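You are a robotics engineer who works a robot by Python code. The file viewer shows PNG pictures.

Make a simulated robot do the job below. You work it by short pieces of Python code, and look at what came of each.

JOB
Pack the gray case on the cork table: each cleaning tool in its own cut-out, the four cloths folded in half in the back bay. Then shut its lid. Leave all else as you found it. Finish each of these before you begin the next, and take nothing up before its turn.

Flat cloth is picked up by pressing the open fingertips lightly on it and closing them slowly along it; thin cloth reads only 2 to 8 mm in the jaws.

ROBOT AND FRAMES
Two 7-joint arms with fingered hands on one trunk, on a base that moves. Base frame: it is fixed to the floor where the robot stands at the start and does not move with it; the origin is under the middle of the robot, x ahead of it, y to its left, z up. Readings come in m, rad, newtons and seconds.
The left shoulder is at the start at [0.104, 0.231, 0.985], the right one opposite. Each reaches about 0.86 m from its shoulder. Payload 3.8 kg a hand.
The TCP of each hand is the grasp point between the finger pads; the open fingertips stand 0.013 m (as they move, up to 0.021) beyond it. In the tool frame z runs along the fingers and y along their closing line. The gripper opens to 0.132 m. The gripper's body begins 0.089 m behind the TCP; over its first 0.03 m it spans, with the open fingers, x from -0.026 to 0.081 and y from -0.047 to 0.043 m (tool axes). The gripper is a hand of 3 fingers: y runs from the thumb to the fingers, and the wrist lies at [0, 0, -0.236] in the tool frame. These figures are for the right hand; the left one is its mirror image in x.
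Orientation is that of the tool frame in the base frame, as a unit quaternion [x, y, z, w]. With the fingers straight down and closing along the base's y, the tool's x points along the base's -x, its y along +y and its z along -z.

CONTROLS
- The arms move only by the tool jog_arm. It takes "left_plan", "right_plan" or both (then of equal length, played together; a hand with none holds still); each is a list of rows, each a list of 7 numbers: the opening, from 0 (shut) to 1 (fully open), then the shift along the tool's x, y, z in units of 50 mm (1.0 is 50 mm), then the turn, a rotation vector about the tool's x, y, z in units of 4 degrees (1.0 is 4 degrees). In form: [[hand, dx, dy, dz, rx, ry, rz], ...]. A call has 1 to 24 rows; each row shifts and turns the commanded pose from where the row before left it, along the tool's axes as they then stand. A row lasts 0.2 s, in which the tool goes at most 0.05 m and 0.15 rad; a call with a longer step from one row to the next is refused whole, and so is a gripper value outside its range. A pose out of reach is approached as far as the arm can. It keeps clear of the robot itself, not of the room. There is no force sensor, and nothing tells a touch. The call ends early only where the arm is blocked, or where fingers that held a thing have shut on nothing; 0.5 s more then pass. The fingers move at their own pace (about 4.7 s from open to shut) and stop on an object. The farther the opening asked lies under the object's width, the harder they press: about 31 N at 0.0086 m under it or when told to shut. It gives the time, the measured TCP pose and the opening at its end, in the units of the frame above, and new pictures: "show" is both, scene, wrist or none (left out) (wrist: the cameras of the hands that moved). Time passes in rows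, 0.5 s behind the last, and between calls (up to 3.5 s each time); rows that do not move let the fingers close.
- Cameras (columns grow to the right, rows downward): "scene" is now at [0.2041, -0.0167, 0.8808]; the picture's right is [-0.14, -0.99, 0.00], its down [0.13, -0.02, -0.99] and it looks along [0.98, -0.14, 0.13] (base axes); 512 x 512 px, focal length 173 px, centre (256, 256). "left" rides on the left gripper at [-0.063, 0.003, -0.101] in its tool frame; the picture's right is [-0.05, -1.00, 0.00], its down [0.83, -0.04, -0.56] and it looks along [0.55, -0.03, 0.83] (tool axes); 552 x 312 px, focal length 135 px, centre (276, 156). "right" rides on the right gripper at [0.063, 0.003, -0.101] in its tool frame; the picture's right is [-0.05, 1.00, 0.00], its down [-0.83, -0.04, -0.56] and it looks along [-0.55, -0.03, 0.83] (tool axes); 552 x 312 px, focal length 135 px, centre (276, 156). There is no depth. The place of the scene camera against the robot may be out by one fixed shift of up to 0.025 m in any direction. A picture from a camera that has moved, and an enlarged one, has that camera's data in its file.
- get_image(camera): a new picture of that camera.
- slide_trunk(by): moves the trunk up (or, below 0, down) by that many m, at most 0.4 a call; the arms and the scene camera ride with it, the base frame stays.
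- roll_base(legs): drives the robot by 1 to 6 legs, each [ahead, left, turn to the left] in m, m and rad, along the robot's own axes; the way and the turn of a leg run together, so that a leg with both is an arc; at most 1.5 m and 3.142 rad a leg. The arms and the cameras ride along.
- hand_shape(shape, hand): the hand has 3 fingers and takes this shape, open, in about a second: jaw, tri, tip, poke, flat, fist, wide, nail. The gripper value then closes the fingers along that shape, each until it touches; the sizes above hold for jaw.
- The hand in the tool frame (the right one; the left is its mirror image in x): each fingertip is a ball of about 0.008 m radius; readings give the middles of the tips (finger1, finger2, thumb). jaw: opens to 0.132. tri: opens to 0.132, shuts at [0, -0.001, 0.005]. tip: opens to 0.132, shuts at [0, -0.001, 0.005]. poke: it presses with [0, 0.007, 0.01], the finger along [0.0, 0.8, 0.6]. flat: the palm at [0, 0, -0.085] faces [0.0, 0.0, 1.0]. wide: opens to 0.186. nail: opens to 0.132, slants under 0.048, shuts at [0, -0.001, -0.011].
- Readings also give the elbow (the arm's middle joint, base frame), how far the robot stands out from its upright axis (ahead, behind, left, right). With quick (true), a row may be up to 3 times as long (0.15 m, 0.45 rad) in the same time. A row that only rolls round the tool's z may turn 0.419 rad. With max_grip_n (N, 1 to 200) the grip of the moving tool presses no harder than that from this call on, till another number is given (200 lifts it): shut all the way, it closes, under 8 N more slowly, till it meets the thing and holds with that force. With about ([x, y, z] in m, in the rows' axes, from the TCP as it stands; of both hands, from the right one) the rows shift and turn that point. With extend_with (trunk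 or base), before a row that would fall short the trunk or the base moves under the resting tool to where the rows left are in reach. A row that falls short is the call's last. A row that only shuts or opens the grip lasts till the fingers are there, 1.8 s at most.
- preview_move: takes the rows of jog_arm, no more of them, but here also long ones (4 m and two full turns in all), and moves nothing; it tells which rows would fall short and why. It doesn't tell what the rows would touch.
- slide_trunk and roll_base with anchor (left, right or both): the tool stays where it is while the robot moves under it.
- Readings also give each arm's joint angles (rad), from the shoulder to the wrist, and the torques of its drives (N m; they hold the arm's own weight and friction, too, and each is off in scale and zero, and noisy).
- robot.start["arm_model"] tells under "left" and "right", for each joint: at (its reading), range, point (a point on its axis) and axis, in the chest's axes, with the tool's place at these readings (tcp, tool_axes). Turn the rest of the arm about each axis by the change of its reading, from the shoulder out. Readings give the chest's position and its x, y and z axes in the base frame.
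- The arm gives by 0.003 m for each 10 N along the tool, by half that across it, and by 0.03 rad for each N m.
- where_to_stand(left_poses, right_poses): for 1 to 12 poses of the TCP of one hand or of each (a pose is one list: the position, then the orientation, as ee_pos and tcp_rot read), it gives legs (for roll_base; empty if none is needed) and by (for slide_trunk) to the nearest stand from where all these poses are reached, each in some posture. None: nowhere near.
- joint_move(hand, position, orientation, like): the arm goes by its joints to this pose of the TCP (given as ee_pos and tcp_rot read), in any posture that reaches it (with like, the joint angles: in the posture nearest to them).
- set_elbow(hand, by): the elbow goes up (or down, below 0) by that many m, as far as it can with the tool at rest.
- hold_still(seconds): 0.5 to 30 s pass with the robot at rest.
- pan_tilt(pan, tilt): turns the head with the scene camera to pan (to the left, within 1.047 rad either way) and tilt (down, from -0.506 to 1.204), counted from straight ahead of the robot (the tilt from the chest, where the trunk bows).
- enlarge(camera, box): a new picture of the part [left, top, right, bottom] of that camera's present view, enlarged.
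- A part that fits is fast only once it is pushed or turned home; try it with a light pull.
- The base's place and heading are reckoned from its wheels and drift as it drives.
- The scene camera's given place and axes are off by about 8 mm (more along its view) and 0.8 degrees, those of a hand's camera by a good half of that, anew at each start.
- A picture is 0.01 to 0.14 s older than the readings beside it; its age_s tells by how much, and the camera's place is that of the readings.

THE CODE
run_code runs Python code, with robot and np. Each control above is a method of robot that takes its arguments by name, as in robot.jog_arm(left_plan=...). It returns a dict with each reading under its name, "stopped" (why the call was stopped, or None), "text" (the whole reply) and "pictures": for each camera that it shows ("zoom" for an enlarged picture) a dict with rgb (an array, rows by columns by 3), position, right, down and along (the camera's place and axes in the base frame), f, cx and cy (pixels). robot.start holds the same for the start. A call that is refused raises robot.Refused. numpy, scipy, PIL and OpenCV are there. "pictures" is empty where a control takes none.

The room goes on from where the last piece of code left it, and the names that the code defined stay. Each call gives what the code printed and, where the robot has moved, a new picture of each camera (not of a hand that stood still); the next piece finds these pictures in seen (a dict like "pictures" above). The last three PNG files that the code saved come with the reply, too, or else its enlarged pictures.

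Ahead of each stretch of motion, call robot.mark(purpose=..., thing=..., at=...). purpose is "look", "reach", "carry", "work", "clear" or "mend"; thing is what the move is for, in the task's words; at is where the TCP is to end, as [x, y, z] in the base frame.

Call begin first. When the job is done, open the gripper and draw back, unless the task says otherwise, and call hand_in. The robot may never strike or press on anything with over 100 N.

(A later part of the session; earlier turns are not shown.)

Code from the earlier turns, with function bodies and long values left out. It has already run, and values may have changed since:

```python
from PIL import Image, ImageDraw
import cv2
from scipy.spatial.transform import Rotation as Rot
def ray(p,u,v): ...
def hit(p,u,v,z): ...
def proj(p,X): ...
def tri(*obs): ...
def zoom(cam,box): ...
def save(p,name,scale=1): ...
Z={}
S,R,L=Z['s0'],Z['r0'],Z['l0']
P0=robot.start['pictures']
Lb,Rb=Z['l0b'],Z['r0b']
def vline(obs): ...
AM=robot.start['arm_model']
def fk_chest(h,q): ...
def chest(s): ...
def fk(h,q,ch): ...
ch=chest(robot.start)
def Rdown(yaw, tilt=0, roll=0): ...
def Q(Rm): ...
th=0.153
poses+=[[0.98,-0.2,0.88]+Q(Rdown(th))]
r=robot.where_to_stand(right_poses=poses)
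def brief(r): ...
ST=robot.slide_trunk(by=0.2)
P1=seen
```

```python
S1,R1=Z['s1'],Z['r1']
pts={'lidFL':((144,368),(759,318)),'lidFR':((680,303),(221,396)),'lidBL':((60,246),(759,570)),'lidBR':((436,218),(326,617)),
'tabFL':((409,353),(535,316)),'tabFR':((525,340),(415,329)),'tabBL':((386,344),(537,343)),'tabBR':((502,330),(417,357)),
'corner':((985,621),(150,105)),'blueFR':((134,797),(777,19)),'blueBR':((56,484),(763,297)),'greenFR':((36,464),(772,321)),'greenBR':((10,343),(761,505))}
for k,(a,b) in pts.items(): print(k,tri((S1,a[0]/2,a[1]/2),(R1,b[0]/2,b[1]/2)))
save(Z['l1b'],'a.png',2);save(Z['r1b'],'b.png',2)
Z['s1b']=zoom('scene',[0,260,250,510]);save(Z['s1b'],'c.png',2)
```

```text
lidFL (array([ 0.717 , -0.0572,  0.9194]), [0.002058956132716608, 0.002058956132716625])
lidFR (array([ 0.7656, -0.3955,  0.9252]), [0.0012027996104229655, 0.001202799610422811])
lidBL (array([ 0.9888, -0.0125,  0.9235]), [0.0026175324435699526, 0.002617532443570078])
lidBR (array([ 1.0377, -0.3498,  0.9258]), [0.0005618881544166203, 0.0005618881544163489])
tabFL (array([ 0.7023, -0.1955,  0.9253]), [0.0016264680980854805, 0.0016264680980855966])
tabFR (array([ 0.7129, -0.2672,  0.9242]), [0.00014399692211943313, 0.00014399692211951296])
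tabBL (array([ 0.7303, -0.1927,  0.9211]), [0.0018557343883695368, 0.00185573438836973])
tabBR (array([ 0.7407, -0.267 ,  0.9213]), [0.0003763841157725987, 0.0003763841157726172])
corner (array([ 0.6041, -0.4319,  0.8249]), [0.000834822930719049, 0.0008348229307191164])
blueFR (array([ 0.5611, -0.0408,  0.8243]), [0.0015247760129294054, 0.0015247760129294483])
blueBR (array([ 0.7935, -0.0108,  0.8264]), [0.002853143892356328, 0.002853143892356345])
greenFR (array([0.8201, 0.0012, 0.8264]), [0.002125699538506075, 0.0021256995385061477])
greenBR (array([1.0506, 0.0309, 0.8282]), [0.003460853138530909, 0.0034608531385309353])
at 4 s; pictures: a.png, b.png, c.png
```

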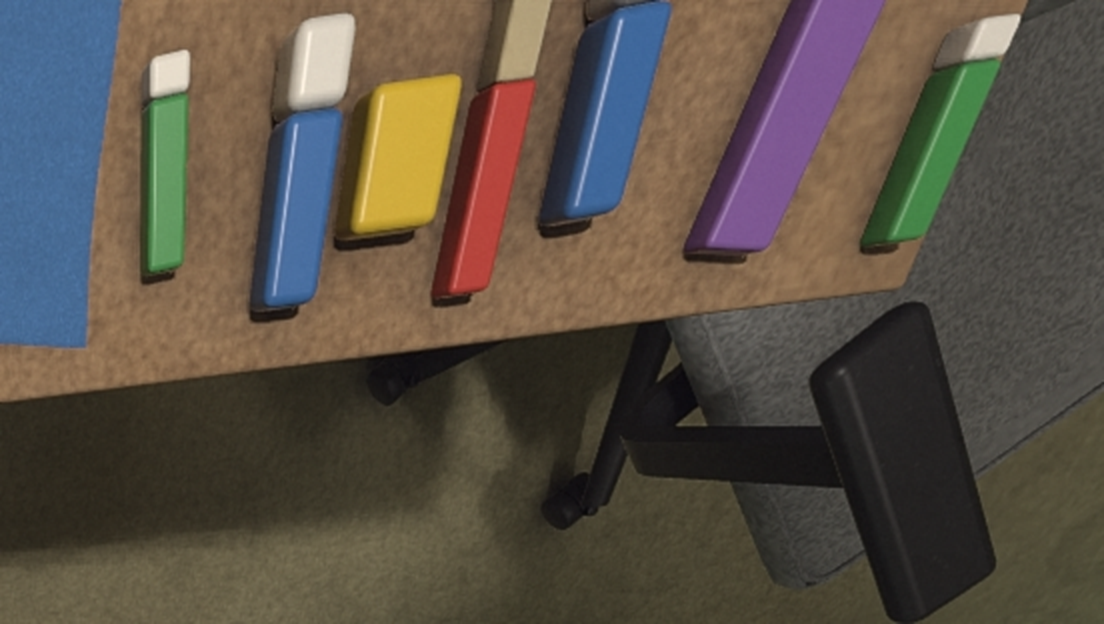

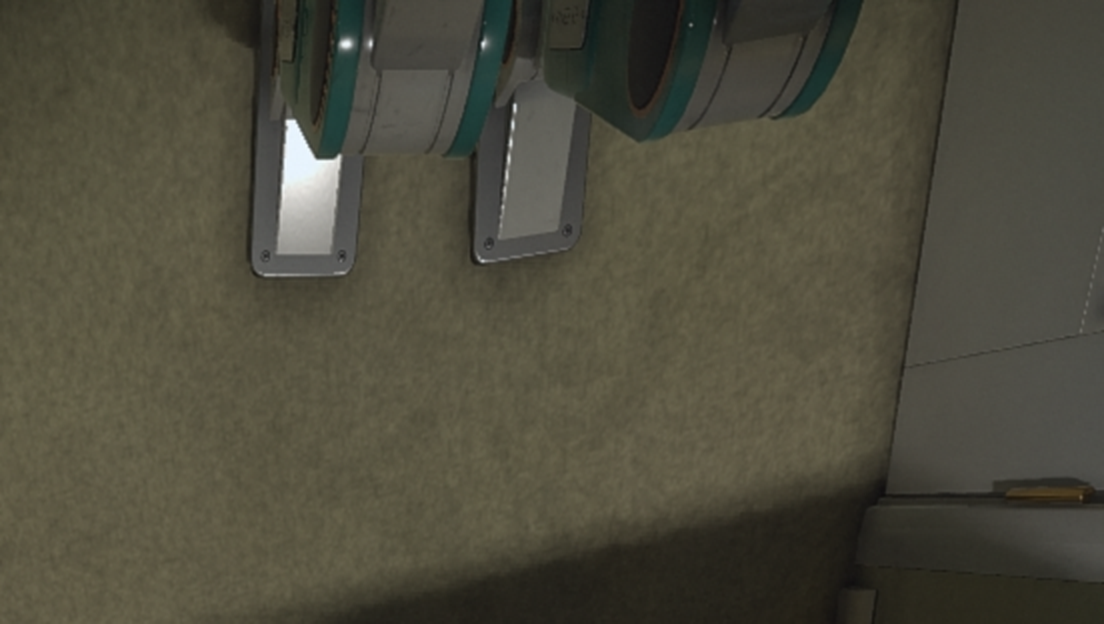

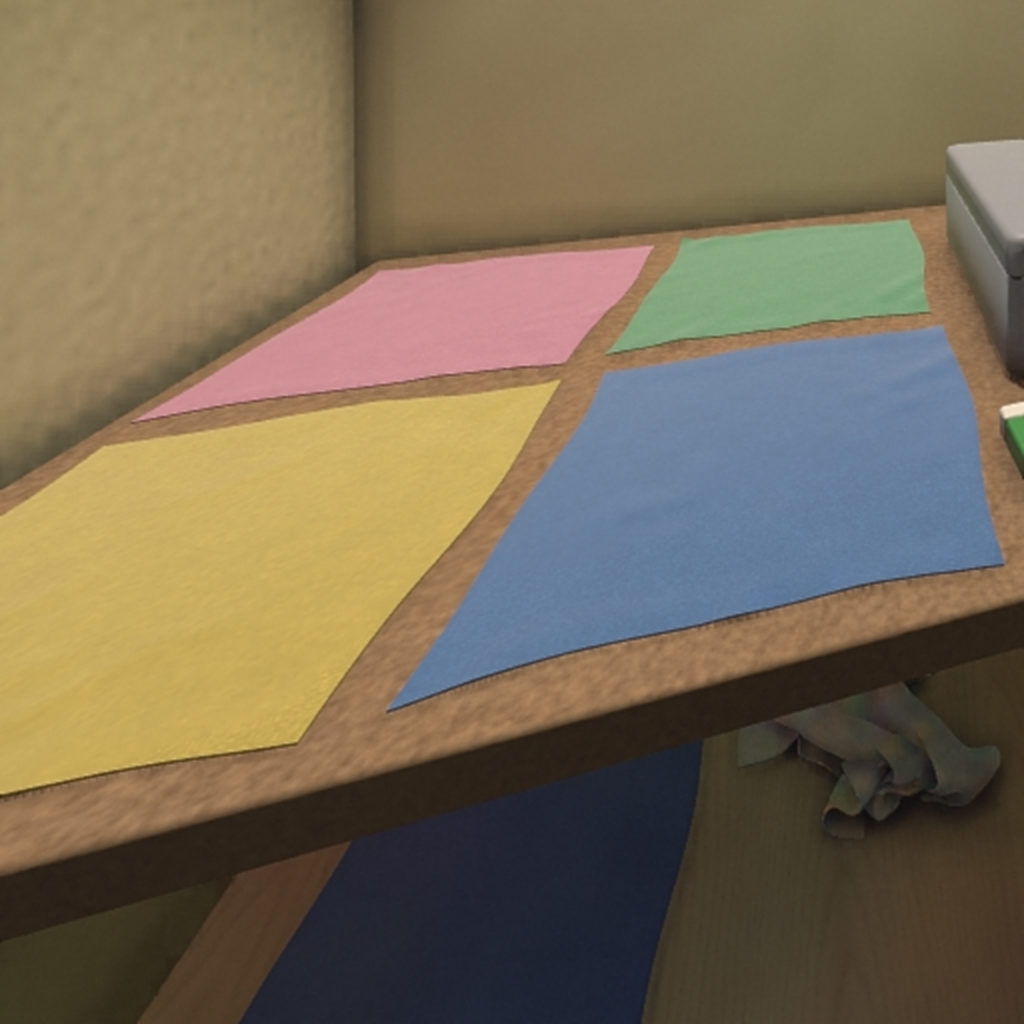

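```python
L1=Z['l1']
for nm,(u,v) in dict(toe=(482,64),knee=(480,124),thigh=(480,185),belly=(545,292),bellyL=(490,266),cam=(598,375)).items():
    print(nm,[hit(L1,u/2,v/2,z)[:2].round(3).tolist() for z in (0.03,0.45,0.6,0.81,0.95,1.0,1.09)])
print('toe',tri((L1,241,32),(Z['r1b'],265,129)))
print('knee',tri((L1,241,62),(Z['r1b'],365,63)))
L1b=Z['l1b']
print('chair arm corners',[hit(L1b,u/2,v/2,0.66) for u,v in ((812,375),(915,303),(995,560),(900,620))])
print('caster',hit(L1b,388/2,385/2,0.03),hit(L1b,560/2,510/2,0.03))
Z['s1c']=zoom('scene',[380,380,512,512]);save(Z['s1c'],'a.png',2)
Z['r1c']=zoom('right',[140,80,300,200]);save(Z['r1c'],'b.png',2)
```

```text
toe [[0.116, 0.089], [0.246, 0.088], [0.292, 0.087], [0.357, 0.086], [0.401, 0.085], [0.416, 0.085], [0.444, 0.085]]
knee [[-0.05, 0.089], [0.132, 0.087], [0.196, 0.087], [0.287, 0.086], [0.348, 0.085], [0.369, 0.085], [0.408, 0.085]]
thigh [[-0.243, 0.083], [-0.002, 0.083], [0.085, 0.083], [0.205, 0.083], [0.286, 0.083], [0.315, 0.083], [0.366, 0.083]]
belly [[-0.651, -0.151], [-0.283, -0.078], [-0.152, -0.052], [0.033, -0.016], [0.155, 0.008], [0.199, 0.017], [0.278, 0.033]]
bellyL [[-0.547, 0.041], [-0.211, 0.054], [-0.091, 0.059], [0.077, 0.065], [0.189, 0.07], [0.229, 0.071], [0.301, 0.074]]
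cam [[-1.063, -0.397], [-0.567, -0.248], [-0.39, -0.194], [-0.142, -0.12], [0.024, -0.07], [0.083, -0.052], [0.189, -0.021]]
toe (array([0.1212, 0.0946, 0.0794]), [0.011006495004443485, 0.011006495004443558])
knee (array([0.1229, 0.0895, 0.4589]), [0.013028995846071471, 0.013028995846071485])
chair arm corners [array([ 0.5994, -0.5714,  0.66  ]), array([ 0.6394, -0.6136,  0.66  ]), array([ 0.4986, -0.7824,  0.66  ]), array([ 0.4552, -0.7409,  0.66  ])]
caster [ 0.6191 -0.6112  0.03  ] [ 0.4962 -0.8981  0.03  ]
at 4 s; pictures: a.png, b.png
```

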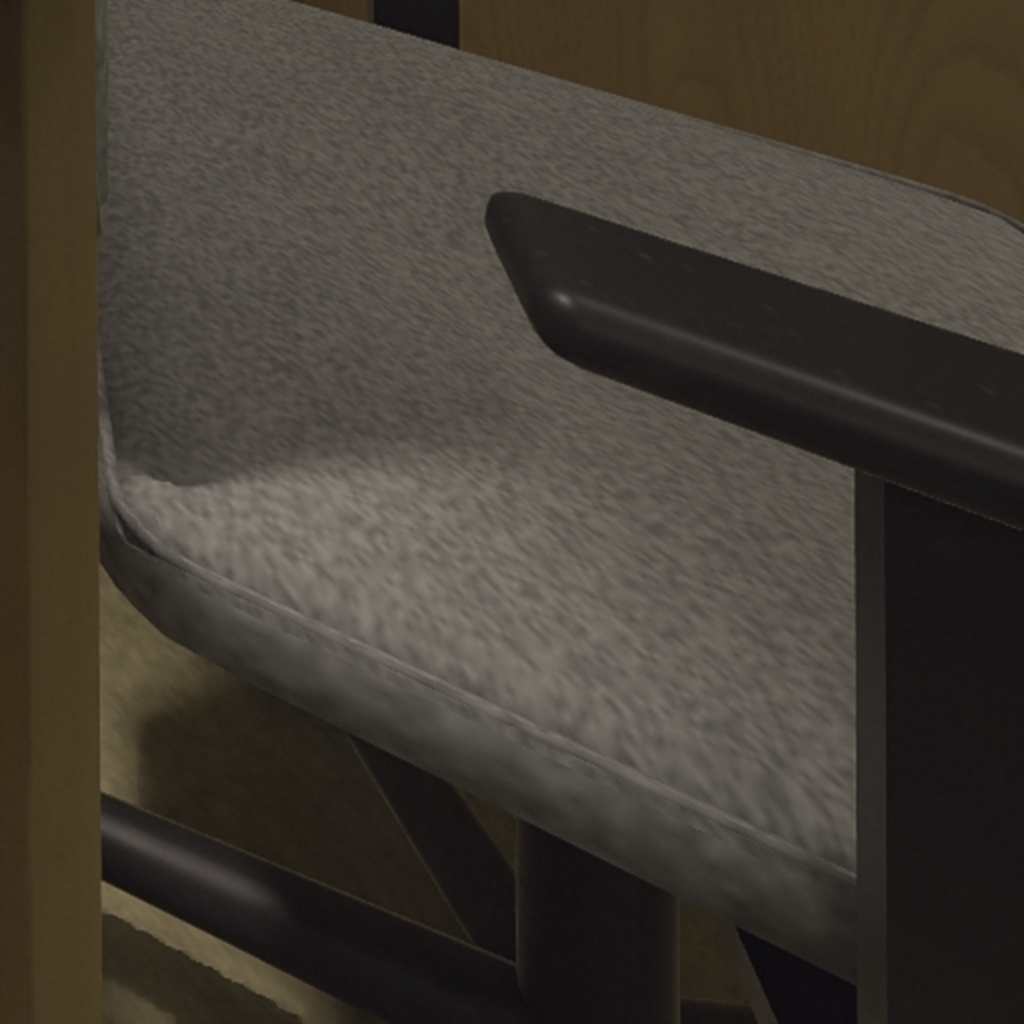

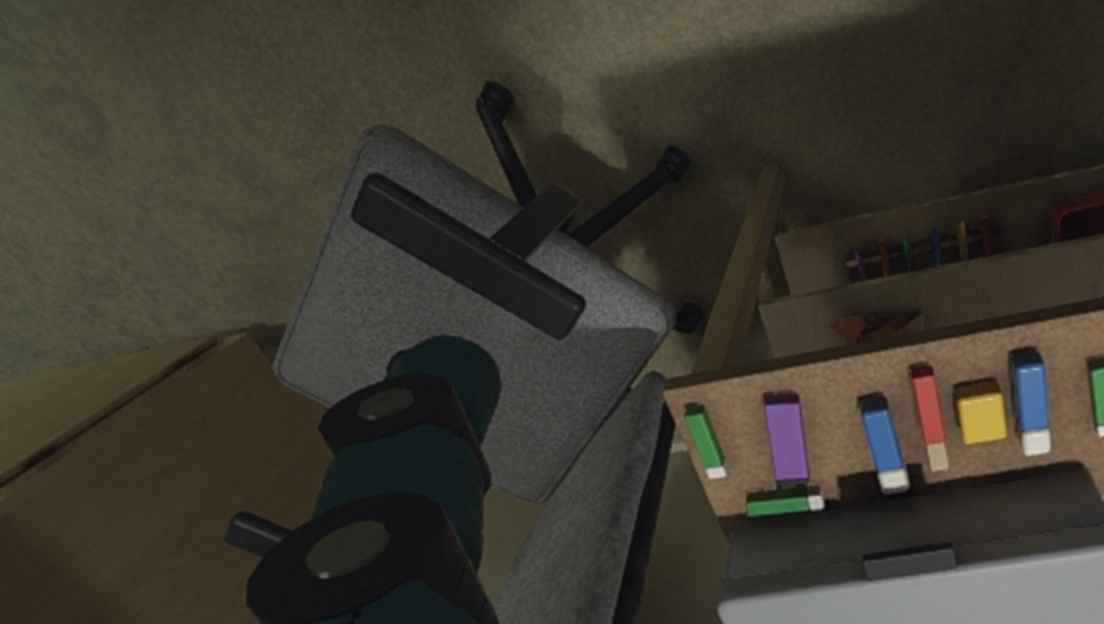

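```python
robot.mark(purpose='reach',thing='gray case',at=[0.663,-0.309,1.226])
ST=robot.roll_base(legs=[[0.272,-0.12,0.150]]); brief(ST)
robot.mark(purpose='look',thing='gray case and cleaning tools',at=ST['right_ee_pos'])
ST=robot.pan_tilt(pan=-0.4,tilt=0.65); print(ST['head pan, tilt'])
```

```text
t 6.1
stopped None
left_ee_pos [0.7338, 0.0438, 1.2825]
left_tcp_rot [-0.07, 0.998, -0.005, 0.002]
left_opening 0.1318
left_joint angles [2.311, 0.757, -1.271, 1.086, -1.108, 2.011, -0.602]
left_elbow [0.5351, 0.221, 1.3781]
right_ee_pos [0.6585, -0.3165, 1.2262]
right_tcp_rot [-0.072, 0.997, 0.001, -0.001]
right_opening 0.1318
right_joint angles [2.051, 1.475, -1.047, 1.888, 2.183, -2.005, -0.517]
right_elbow [0.541, -0.553, 1.3219]
robot x, y, heading [0.2772, -0.0976, 0.141]
stands out [0.56, 0.28, 0.35, 0.55]
chest position [0.2761, -0.1009, 1.1684]
chest axes [[0.9684, 0.1379, -0.2079], [-0.1409, 0.99, 0.0002], [0.2058, 0.0291, 0.9782]]
trunk travel left (down, up) [-0.463, 0.018]
head pan, tilt [-0.138, 0.0]
[-0.4, 0.649]
at 8 s; pictures: scene, right, left
```

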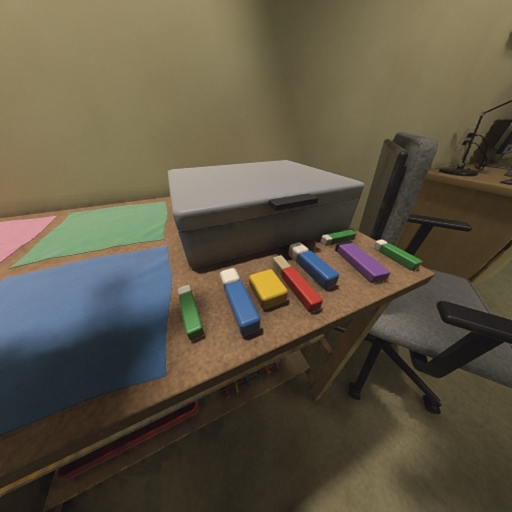

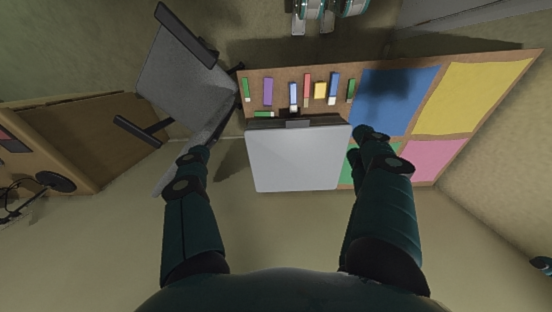

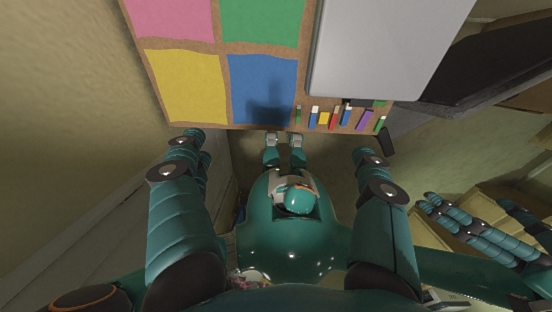

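```python
import time,pickle
def mosaic(cam,box,k=4):
    W,H=(512,512) if cam=='scene' else (552,312)
    w,h=W//k,H//k
    l,t,r_,b=[int(x) for x in box]
    out=np.zeros(((b-t)*k,(r_-l)*k,3),np.uint8)
    xs=list(range(l,r_,w));ys=list(range(t,b,h))
    for y in ys:
        for x in xs:
            x0=min(x,W-w);y0=min(y,H-h)
            p=zoom(cam,[x0,y0,x0+w,y0+h]);a=p['rgb']
            ox=(x-x0)*k;oy=(y-y0)*k
            ww=min(W-ox,(r_-x)*k,w*k-ox);hh=min(H-oy,(b-y)*k,h*k-oy)
            out[(y-t)*k:(y-t)*k+hh,(x-l)*k:(x-l)*k+ww]=a[oy:oy+hh,ox:ox+ww]
    f0=173.3 if cam=='scene' else 135.0
    q={kk:p[kk] for kk in ('position','right','down','along')}
    q.update(rgb=out,f=p['f'],cx=(W/2-l)*k,cy=(H/2-t)*k,cam=cam)
    return q
t0=time.time()
M={}
M['s2']=mosaic('scene',[0,144,448,400],4)
M['r2']=mosaic('right',[230,40,552,196],4)
M['l2']=mosaic('left',[120,0,396,156],4)
print(time.time()-t0,[ (k,m['f'],m['rgb'].shape) for k,m in M.items()])
save(M['s2'],'a.png');save(M['r2'],'b.png');save(M['l2'],'c.png')
```

```text
6.198393106460571 [('s2', 693.3, (1024, 1792, 3)), ('r2', 540.2, (624, 1288, 3)), ('l2', 540.2, (624, 1104, 3))]
at 8 s; pictures: a.png, b.png, c.png
```

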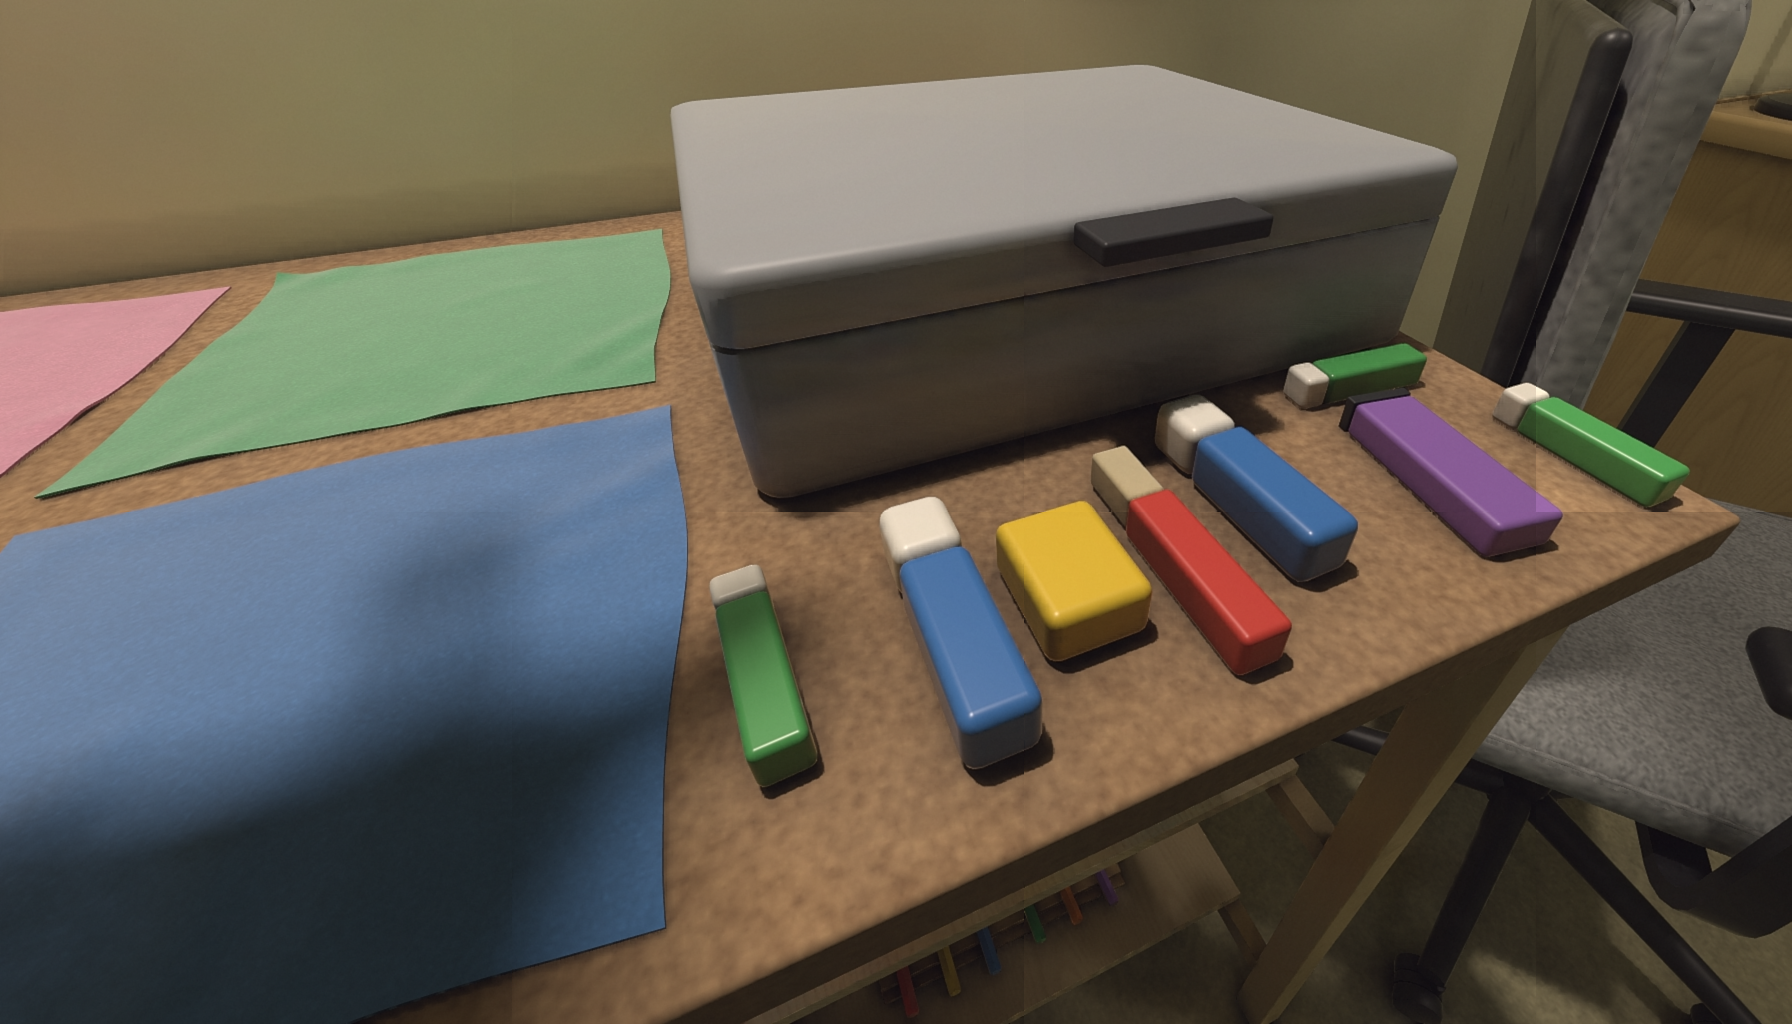

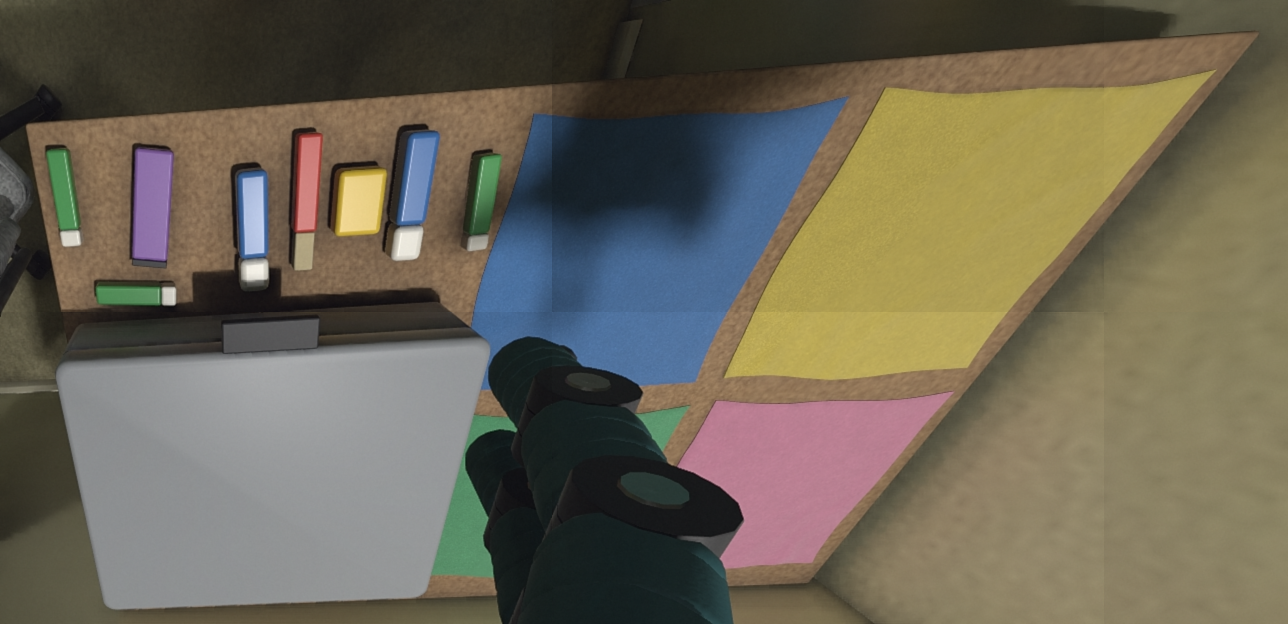

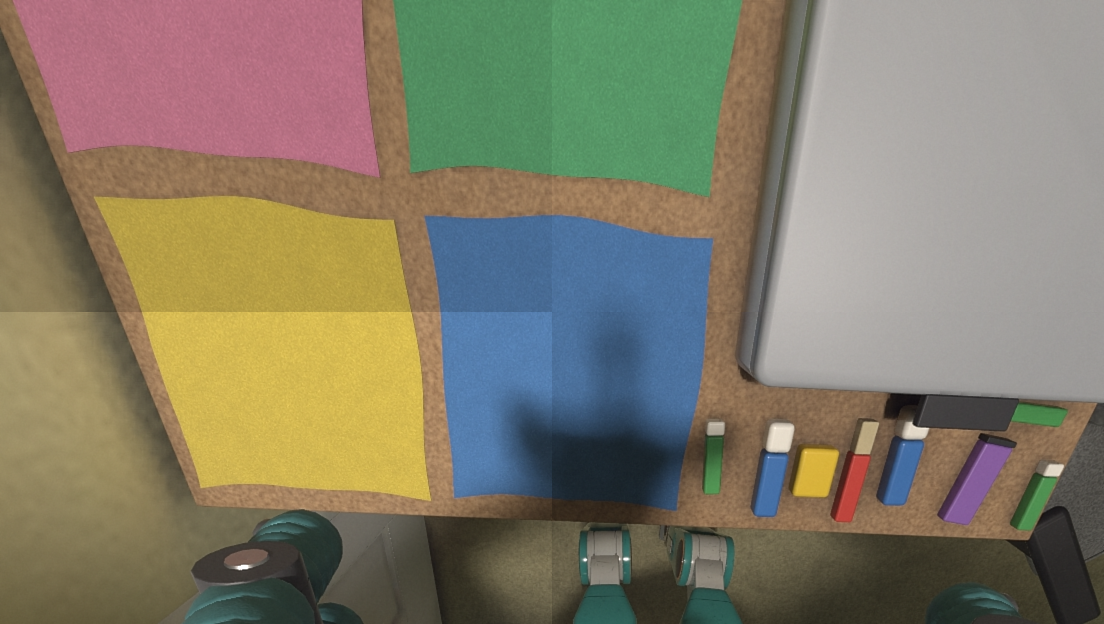

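```python
from scipy.optimize import least_squares
# views: name -> (picture, cam, pose-group, base-state, scale, labels)
V=[]
def addv(p,cam,grp,bs,sc,lab): V.append(dict(p=p,cam=cam,grp=grp,bs=bs,lab={k:(u/sc,v/sc) for k,(u,v) in lab.items()}))
addv(M['s2'],'scene','s2',2,1,dict(bFR=(665,927),bBR=(670,406),bBL=(14,536),gFR=(655,381),gBR=(662,229),gBL=(277,272),gFL=(35,496),pBR=(230,288),tFR=(1739,519),TabFL=(1104,246),TabFR=(1272,212),TabBL=(1075,227),TabBR=(1238,199)))
addv(M['r2'],'right','r2',2,1,dict(bFR=(533,114),bFL=(847,98),bBL=(696,381),yFR=(885,88),yFL=(1216,70),yBL=(968,368),yBR=(724,377),pFR=(716,401),pFL=(953,392),pBL=(813,562),gFL=(690,405),tFR=(27,124),tFL=(1258,32),tBL=(809,582),TabFR=(223,323),TabFL=(318,319),TabBL=(318,348),TabBR=(225,352)))
addv(M['l2'],'left','l2',2,1,dict(bFR=(677,510),bFL=(455,497),bBL=(425,215),bBR=(712,239),yFR=(431,500),yFL=(201,487),yBL=(95,196),yBR=(394,220),pFR=(379,178),pFL=(68,152),gFL=(411,173),gFR=(710,196),tFL=(197,504),tFR=(1027,540),TabFR=(1010,430),TabFL=(917,425),TabBL=(924,395),TabBR=(1018,399)))
addv(Z['s1'],'scene','s1',0,2,dict(tFR=(985,621),bFR=(134,797),bBR=(56,484),gFR=(36,464),gBR=(10,343),TabFL=(409,353),TabFR=(525,340),TabBL=(386,344),TabBR=(502,330)))
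addv(Z['s1b'],'scene','s1',0,2,dict(bFR=(1003,563),bFL=(387,711),bBL=(604,373),bBR=(944,326),gFR=(929,312),gBR=(908,220),gBL=(683,239),gFL=(607,354),pBR=(654,246),pFR=(565,363),pFL=(132,421),pBL=(369,269),yBR=(560,380),yBL=(104,447),yFR=(297,743),tBL=(378,262)))
addv(Z['r1'],'right','r1',0,2,dict(tFR=(150,105),bFR=(777,19),bBR=(763,297),gFR=(772,321),gBR=(761,505),TabFL=(535,316),TabFR=(415,329),TabBL=(537,343),TabBR=(417,357)))
addv(Z['l1b'],'left','l1',0,2,dict(bFR=(85,348),tFR=(902,287)))
addv(Z['s0'],'scene','s0',0,2,dict(tFR=(1008,632),bFR=(133,680)))
addv(Z['s0b'],'scene','s0',0,2,dict(bFR=(367,246),bBR=(314,188),gFR=(299,186),gBR=(289,162),gBL=(69,166),tFR=(974,213)))
addv(Z['r0'],'right','r0',0,2,dict(tFR=(237,128),bBR=(798,277)))
addv(Z['r0b'],'right','r0',0,2,dict(yFR=(620,133),yBR=(465,382),yBL=(812,344),pFL=(798,365),pBL=(632,519),tBL=(636,532),bFL=(570,145),bBR=(116,419)))
addv(Z['l0'],'left','l0',0,2,dict(tFR=(1012,160),bFR=(22,232)))
addv(Z['l0b'],'left','l0',0,2,dict(tFL=(262,300),yFL=(251,260),yFR=(616,222),bFL=(653,208),bFR=(1049,164)))
def camR(p): 
    Rm=np.array([p['right'],p['down'],p['along']],float).T
    u,_,vt=np.linalg.svd(Rm);return u@vt
HEAD={0:0.002,2:0.141}
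def corr(p,cam,C,extra=None,head=0.141,base=None):
    Rm=camR(p);pos=np.array(p['position'],float)
    m=C[cam]; pos=pos+Rm@m[:3]; Rm=Rm@Rot.from_rotvec(m[3:6]).as_matrix()
    if cam=='scene': pos=pos+Rot.from_euler('z',head).as_matrix()@C['shift']
    if extra is not None: pos=pos+extra[:3];Rm=Rot.from_rotvec(extra[3:]).as_matrix()@Rm
    if base is not None:
        Rb_=Rot.from_euler('z',base[2]).as_matrix();pos=Rb_@pos+np.array([base[0],base[1],0]);Rm=Rb_@Rm
    q=dict(p);q.update(position=pos,right=Rm[:,0],down=Rm[:,1],along=Rm[:,2]);return q
def BA(V,extra_res=None,verbose=True):
    names=sorted({k for v in V for k in v['lab']});grps=sorted({v['grp'] for v in V});bss=sorted({v['bs'] for v in V}-{2})
    X0=[]
    for n in names:
        obs=[(v['p'],*v['lab'][n]) for v in V if n in v['lab']]
        X0.append(tri(*obs)[0] if (n[0].isupper() and len(obs)>1) else hit(*obs[0],0.815))
    x0=np.concatenate([np.zeros(21+6*len(grps)+3*len(bss)),[0.815],np.ravel(X0)])
    def un(x):
        C=dict(scene=x[0:6],left=x[6:12],right=x[12:18],shift=x[18:21]);i=21
        G={g:x[i+6*j:i+6*j+6] for j,g in enumerate(grps)};i+=6*len(grps)
        B={b:x[i+3*j:i+3*j+3] for j,b in enumerate(bss)};i+=3*len(bss)
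        return C,G,B,x[i],dict(zip(names,x[i+1:].reshape(-1,3)))
    def res(x,rep=False):
        C,G,B,zt,X=un(x);r=[]
        for v in V:
            q=corr(v['p'],v['cam'],C,G[v['grp']],HEAD[v['bs']],B.get(v['bs']))
            ks=list(v['lab']);e=proj(q,np.array([X[k] for k in ks]))-np.array([v['lab'][k] for k in ks])
            w=np.array([2.0 if k[0].isupper() else 1.0 for k in ks])
            r.append((e/w[:,None]).ravel())
            if rep: print(v['grp'],'rms %.2f'%np.sqrt((e**2).mean()),{k:ee.round(1).tolist() for k,ee in zip(ks,e) if np.abs(ee).max()>2})
        r+=[C['scene'][:3]/0.005,C['scene'][3:]/0.009,C['shift']/0.012]
        for h in('left','right'): r+=[C[h][:3]/0.003,C[h][3:]/0.005]
        for g in grps: r+=[G[g][:3]/(0.0007 if g[0]=='s' else 0.002),G[g][3:]/(0.001 if g[0]=='s' else 0.004)]
        for b in bss: r+=[B[b]/np.array([0.01,0.01,0.01])]
        r.append(np.array([(X[n][2]-zt-(0.0 if n[0]=='t' else 0.001))/0.001 for n in names if n[0].islower()]))
        if extra_res: r.append(np.ravel(extra_res(C,G,B,zt,X)))
        return np.concatenate(r)
    s=least_squares(res,x0,loss='soft_l1',f_scale=2.0,x_scale=0.01)
    if verbose: res(s.x,True)
    return un(s.x)
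CAL,G,B,zt,XP=BA(V)
print(CAL,B,zt)
for g in G: print(g,G[g])
for k in XP: print(k,XP[k])
```

```text
s2 rms 0.43 {}
r2 rms 0.72 {'TabBR': [-2.2, -0.2]}
l2 rms 0.80 {'TabFR': [-3.1, 0.1]}
s1 rms 0.86 {'TabFL': [-1.6, 2.6]}
s1 rms 0.72 {'pBL': [2.7, 1.2]}
r1 rms 0.93 {'TabFR': [-0.4, 2.6]}
l1 rms 0.20 {}
s0 rms 0.20 {}
s0 rms 1.07 {'gBR': [-3.2, -0.0]}
r0 rms 0.53 {}
r0 rms 0.55 {}
l0 rms 0.24 {}
l0 rms 0.30 {}
{'scene': array([-0.0009, -0.0025,  0.0076, -0.0061,  0.0023,  0.0056]), 'left': array([-0.0033, -0.0019,  0.0013, -0.0013, -0.0049, -0.0014]), 'right': array([-0.0035,  0.0013, -0.0022, -0.0007, -0.0094,  0.0044]), 'shift': array([-0.0078,  0.0026, -0.0055])} {0: array([ 0.0027, -0.0005, -0.0068])} 0.8016873874353225
l0 [ 0.0005  0.001  -0.0003  0.0011 -0.0007 -0.    ]
l1 [ 0.0001 -0.     -0.0006  0.0018 -0.0001 -0.0018]
l2 [-0.0004  0.0003  0.     -0.0003  0.0017  0.001 ]
r0 [-0.0004 -0.0006  0.0015  0.001   0.0007 -0.0013]
r1 [ 0.0005 -0.0004  0.0003 -0.0022 -0.0002 -0.0019]
r2 [-0.0002 -0.0004 -0.0006 -0.001  -0.001  -0.0015]
s0 [ 0.     -0.      0.0003 -0.0002 -0.0002  0.0006]
s1 [-0.0001  0.     -0.0001  0.0006 -0.0002 -0.0004]
s2 [ 0.0001  0.     -0.0002 -0.0004  0.0005  0.0001]
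TabBL [ 0.7542 -0.2049  0.9034]
TabBR [ 0.7649 -0.2826  0.9044]
TabFL [ 0.7309 -0.209   0.904 ]
TabFR [ 0.7415 -0.2856  0.906 ]
bBL [0.7969 0.2312 0.8027]
bBR [ 0.8278 -0.0149  0.8027]
bFL [0.5487 0.2016 0.8022]
bFR [ 0.5802 -0.0442  0.8026]
gBL [1.079  0.2744 0.8038]
gBR [1.1017 0.0248 0.8027]
gFL [0.8236 0.2413 0.8037]
gFR [ 0.856  -0.0037  0.8025]
pBL [1.0335 0.5462 0.8023]
pBR [1.0613 0.2943 0.8023]
pFL [0.7846 0.5133 0.8024]
pFR [0.8157 0.2672 0.8028]
tBL [1.0684 0.5683 0.8014]
tFL [0.4845 0.4835 0.8009]
tFR [ 0.6215 -0.4574  0.8013]
yBL [0.7574 0.5024 0.8028]
yBR [0.7888 0.2569 0.8035]
yFL [0.5083 0.4738 0.8031]
yFR [0.5404 0.2265 0.8025]
at 8 s; pictures: none, as the robot has not moved
```

```python
TH=float(np.arctan2(XP['tFR'][0]-XP['tFL'][0],XP['tFL'][1]-XP['tFR'][1])); TO=np.array([XP['tFR'][0],XP['tFR'][1],0.]);ZT=0.8015
def Rz(a): return Rot.from_euler('z',a).as_matrix()
def T2B(p): return np.asarray(p,float)@Rz(TH).T+TO
def B2T(p): return (np.asarray(p,float)-TO)@Rz(TH)
def calT(p,cam=None,extra=None):
    cam=cam or p['cam']
    q=corr(p,cam,CAL,extra,ST['robot x, y, heading'][2]); q['position']=B2T(q['position'])
    for k in('right','down','along'): q[k]=q[k]@Rz(TH)
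    q['cam']=cam; return q
def ortho(q,z,Xr,Yr,res=0.0005,grid=0.02):
    xs=np.arange(Xr[1],Xr[0],-res)-res/2;ys=np.arange(Yr[1],Yr[0],-res)-res/2
    YY,XX=np.meshgrid(ys,xs);Pp=np.stack([XX,YY,np.full_like(XX,z)],-1)
    uv=(proj(q,Pp)-0.5).astype(np.float32)
    bad=((Pp-q['position'])@q['along'])<=0; uv[bad]=-10
    im=Image.fromarray(cv2.remap(np.ascontiguousarray(q['rgb']),uv[...,0],uv[...,1],cv2.INTER_LINEAR))
    if grid:
        d=ImageDraw.Draw(im,'RGBA')
        for x in np.arange(np.ceil(Xr[0]/grid)*grid,Xr[1],grid):
            v=(Xr[1]-x)/res;d.line([(0,v),(im.width,v)],fill=(255,255,255,50));d.text((1,v),'%.0f'%(x*1000),fill=(255,255,0,255))
        for y in np.arange(np.ceil(Yr[0]/grid)*grid,Yr[1],grid):
            u=(Yr[1]-y)/res;d.line([(u,0),(u,im.height)],fill=(255,255,255,50));d.text((u+1,1),'%.0f'%(y*1000),fill=(0,255,255,255))
    return np.array(im)
print(TH,TO)
for k in XP: print(k,B2T(XP[k]))
s2,r2,l2=[calT(M[k],extra=G[k]) for k in('s2','r2','l2')]
print('robot',B2T([*ST['robot x, y, heading'][:2],0]))
save(ortho(r2,0.902,(0.1,0.5),(-0.04,0.42),0.0005),'a.png')
save(ortho(r2,0.817,(0.0,0.2),(0,0.42),0.0003),'b.png')
save(ortho(s2,0.817,(0.0,0.2),(0,0.42),0.0003),'c.png')
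print('seam FL',tri((s2,735,350),(l2,752,368)), 'seam FR',tri((s2,1438,216),(r2,68,350)))
print('tab front lower', hit(s2,1106,266,0.894),hit(s2,1271,234,0.894))
```

```text
0.14457951274494954 [ 0.6215 -0.4574  0.    ]
TabBL [0.1677 0.2308 0.9034]
TabBR [0.1671 0.1523 0.9044]
TabFL [0.144 0.23  0.904]
TabFR [0.1435 0.1527 0.906 ]
bBL [0.2728 0.6561 0.8027]
bBR [0.2679 0.4081 0.8027]
bFL [0.0229 0.6626 0.8022]
bFR [0.0186 0.4148 0.8026]
gBL [0.5582 0.6582 0.8038]
gBR [0.5446 0.408  0.8027]
gFL [0.3007 0.6623 0.8037]
gFR [0.2974 0.4152 0.8025]
pBL [0.5523 0.9338 0.8023]
pBR [0.5435 0.6805 0.8023]
pFL [0.3013 0.937  0.8024]
pFR [0.2966 0.6891 0.8028]
tBL [0.5901 0.9506 0.8014]
tFL [0.     0.9508 0.8009]
tFR [0.     0.     0.8013]
yBL [0.2728 0.9301 0.8028]
yBR [0.2684 0.6827 0.8035]
yFL [0.0221 0.9377 0.8031]
yFR [0.0182 0.6884 0.8025]
robot [-0.2886  0.4055  0.    ]
seam FL (array([0.1773, 0.3692, 0.8724]), [0.0022158820771597905, 0.002215882077159732]) seam FR (array([0.1685, 0.0175, 0.8776]), [0.0004738909023256477, 0.00047389090232551837])
tab front lower [0.1473 0.2269 0.894 ] [0.1491 0.1459 0.894 ]
at 8 s; pictures: a.png, b.png, c.png
```

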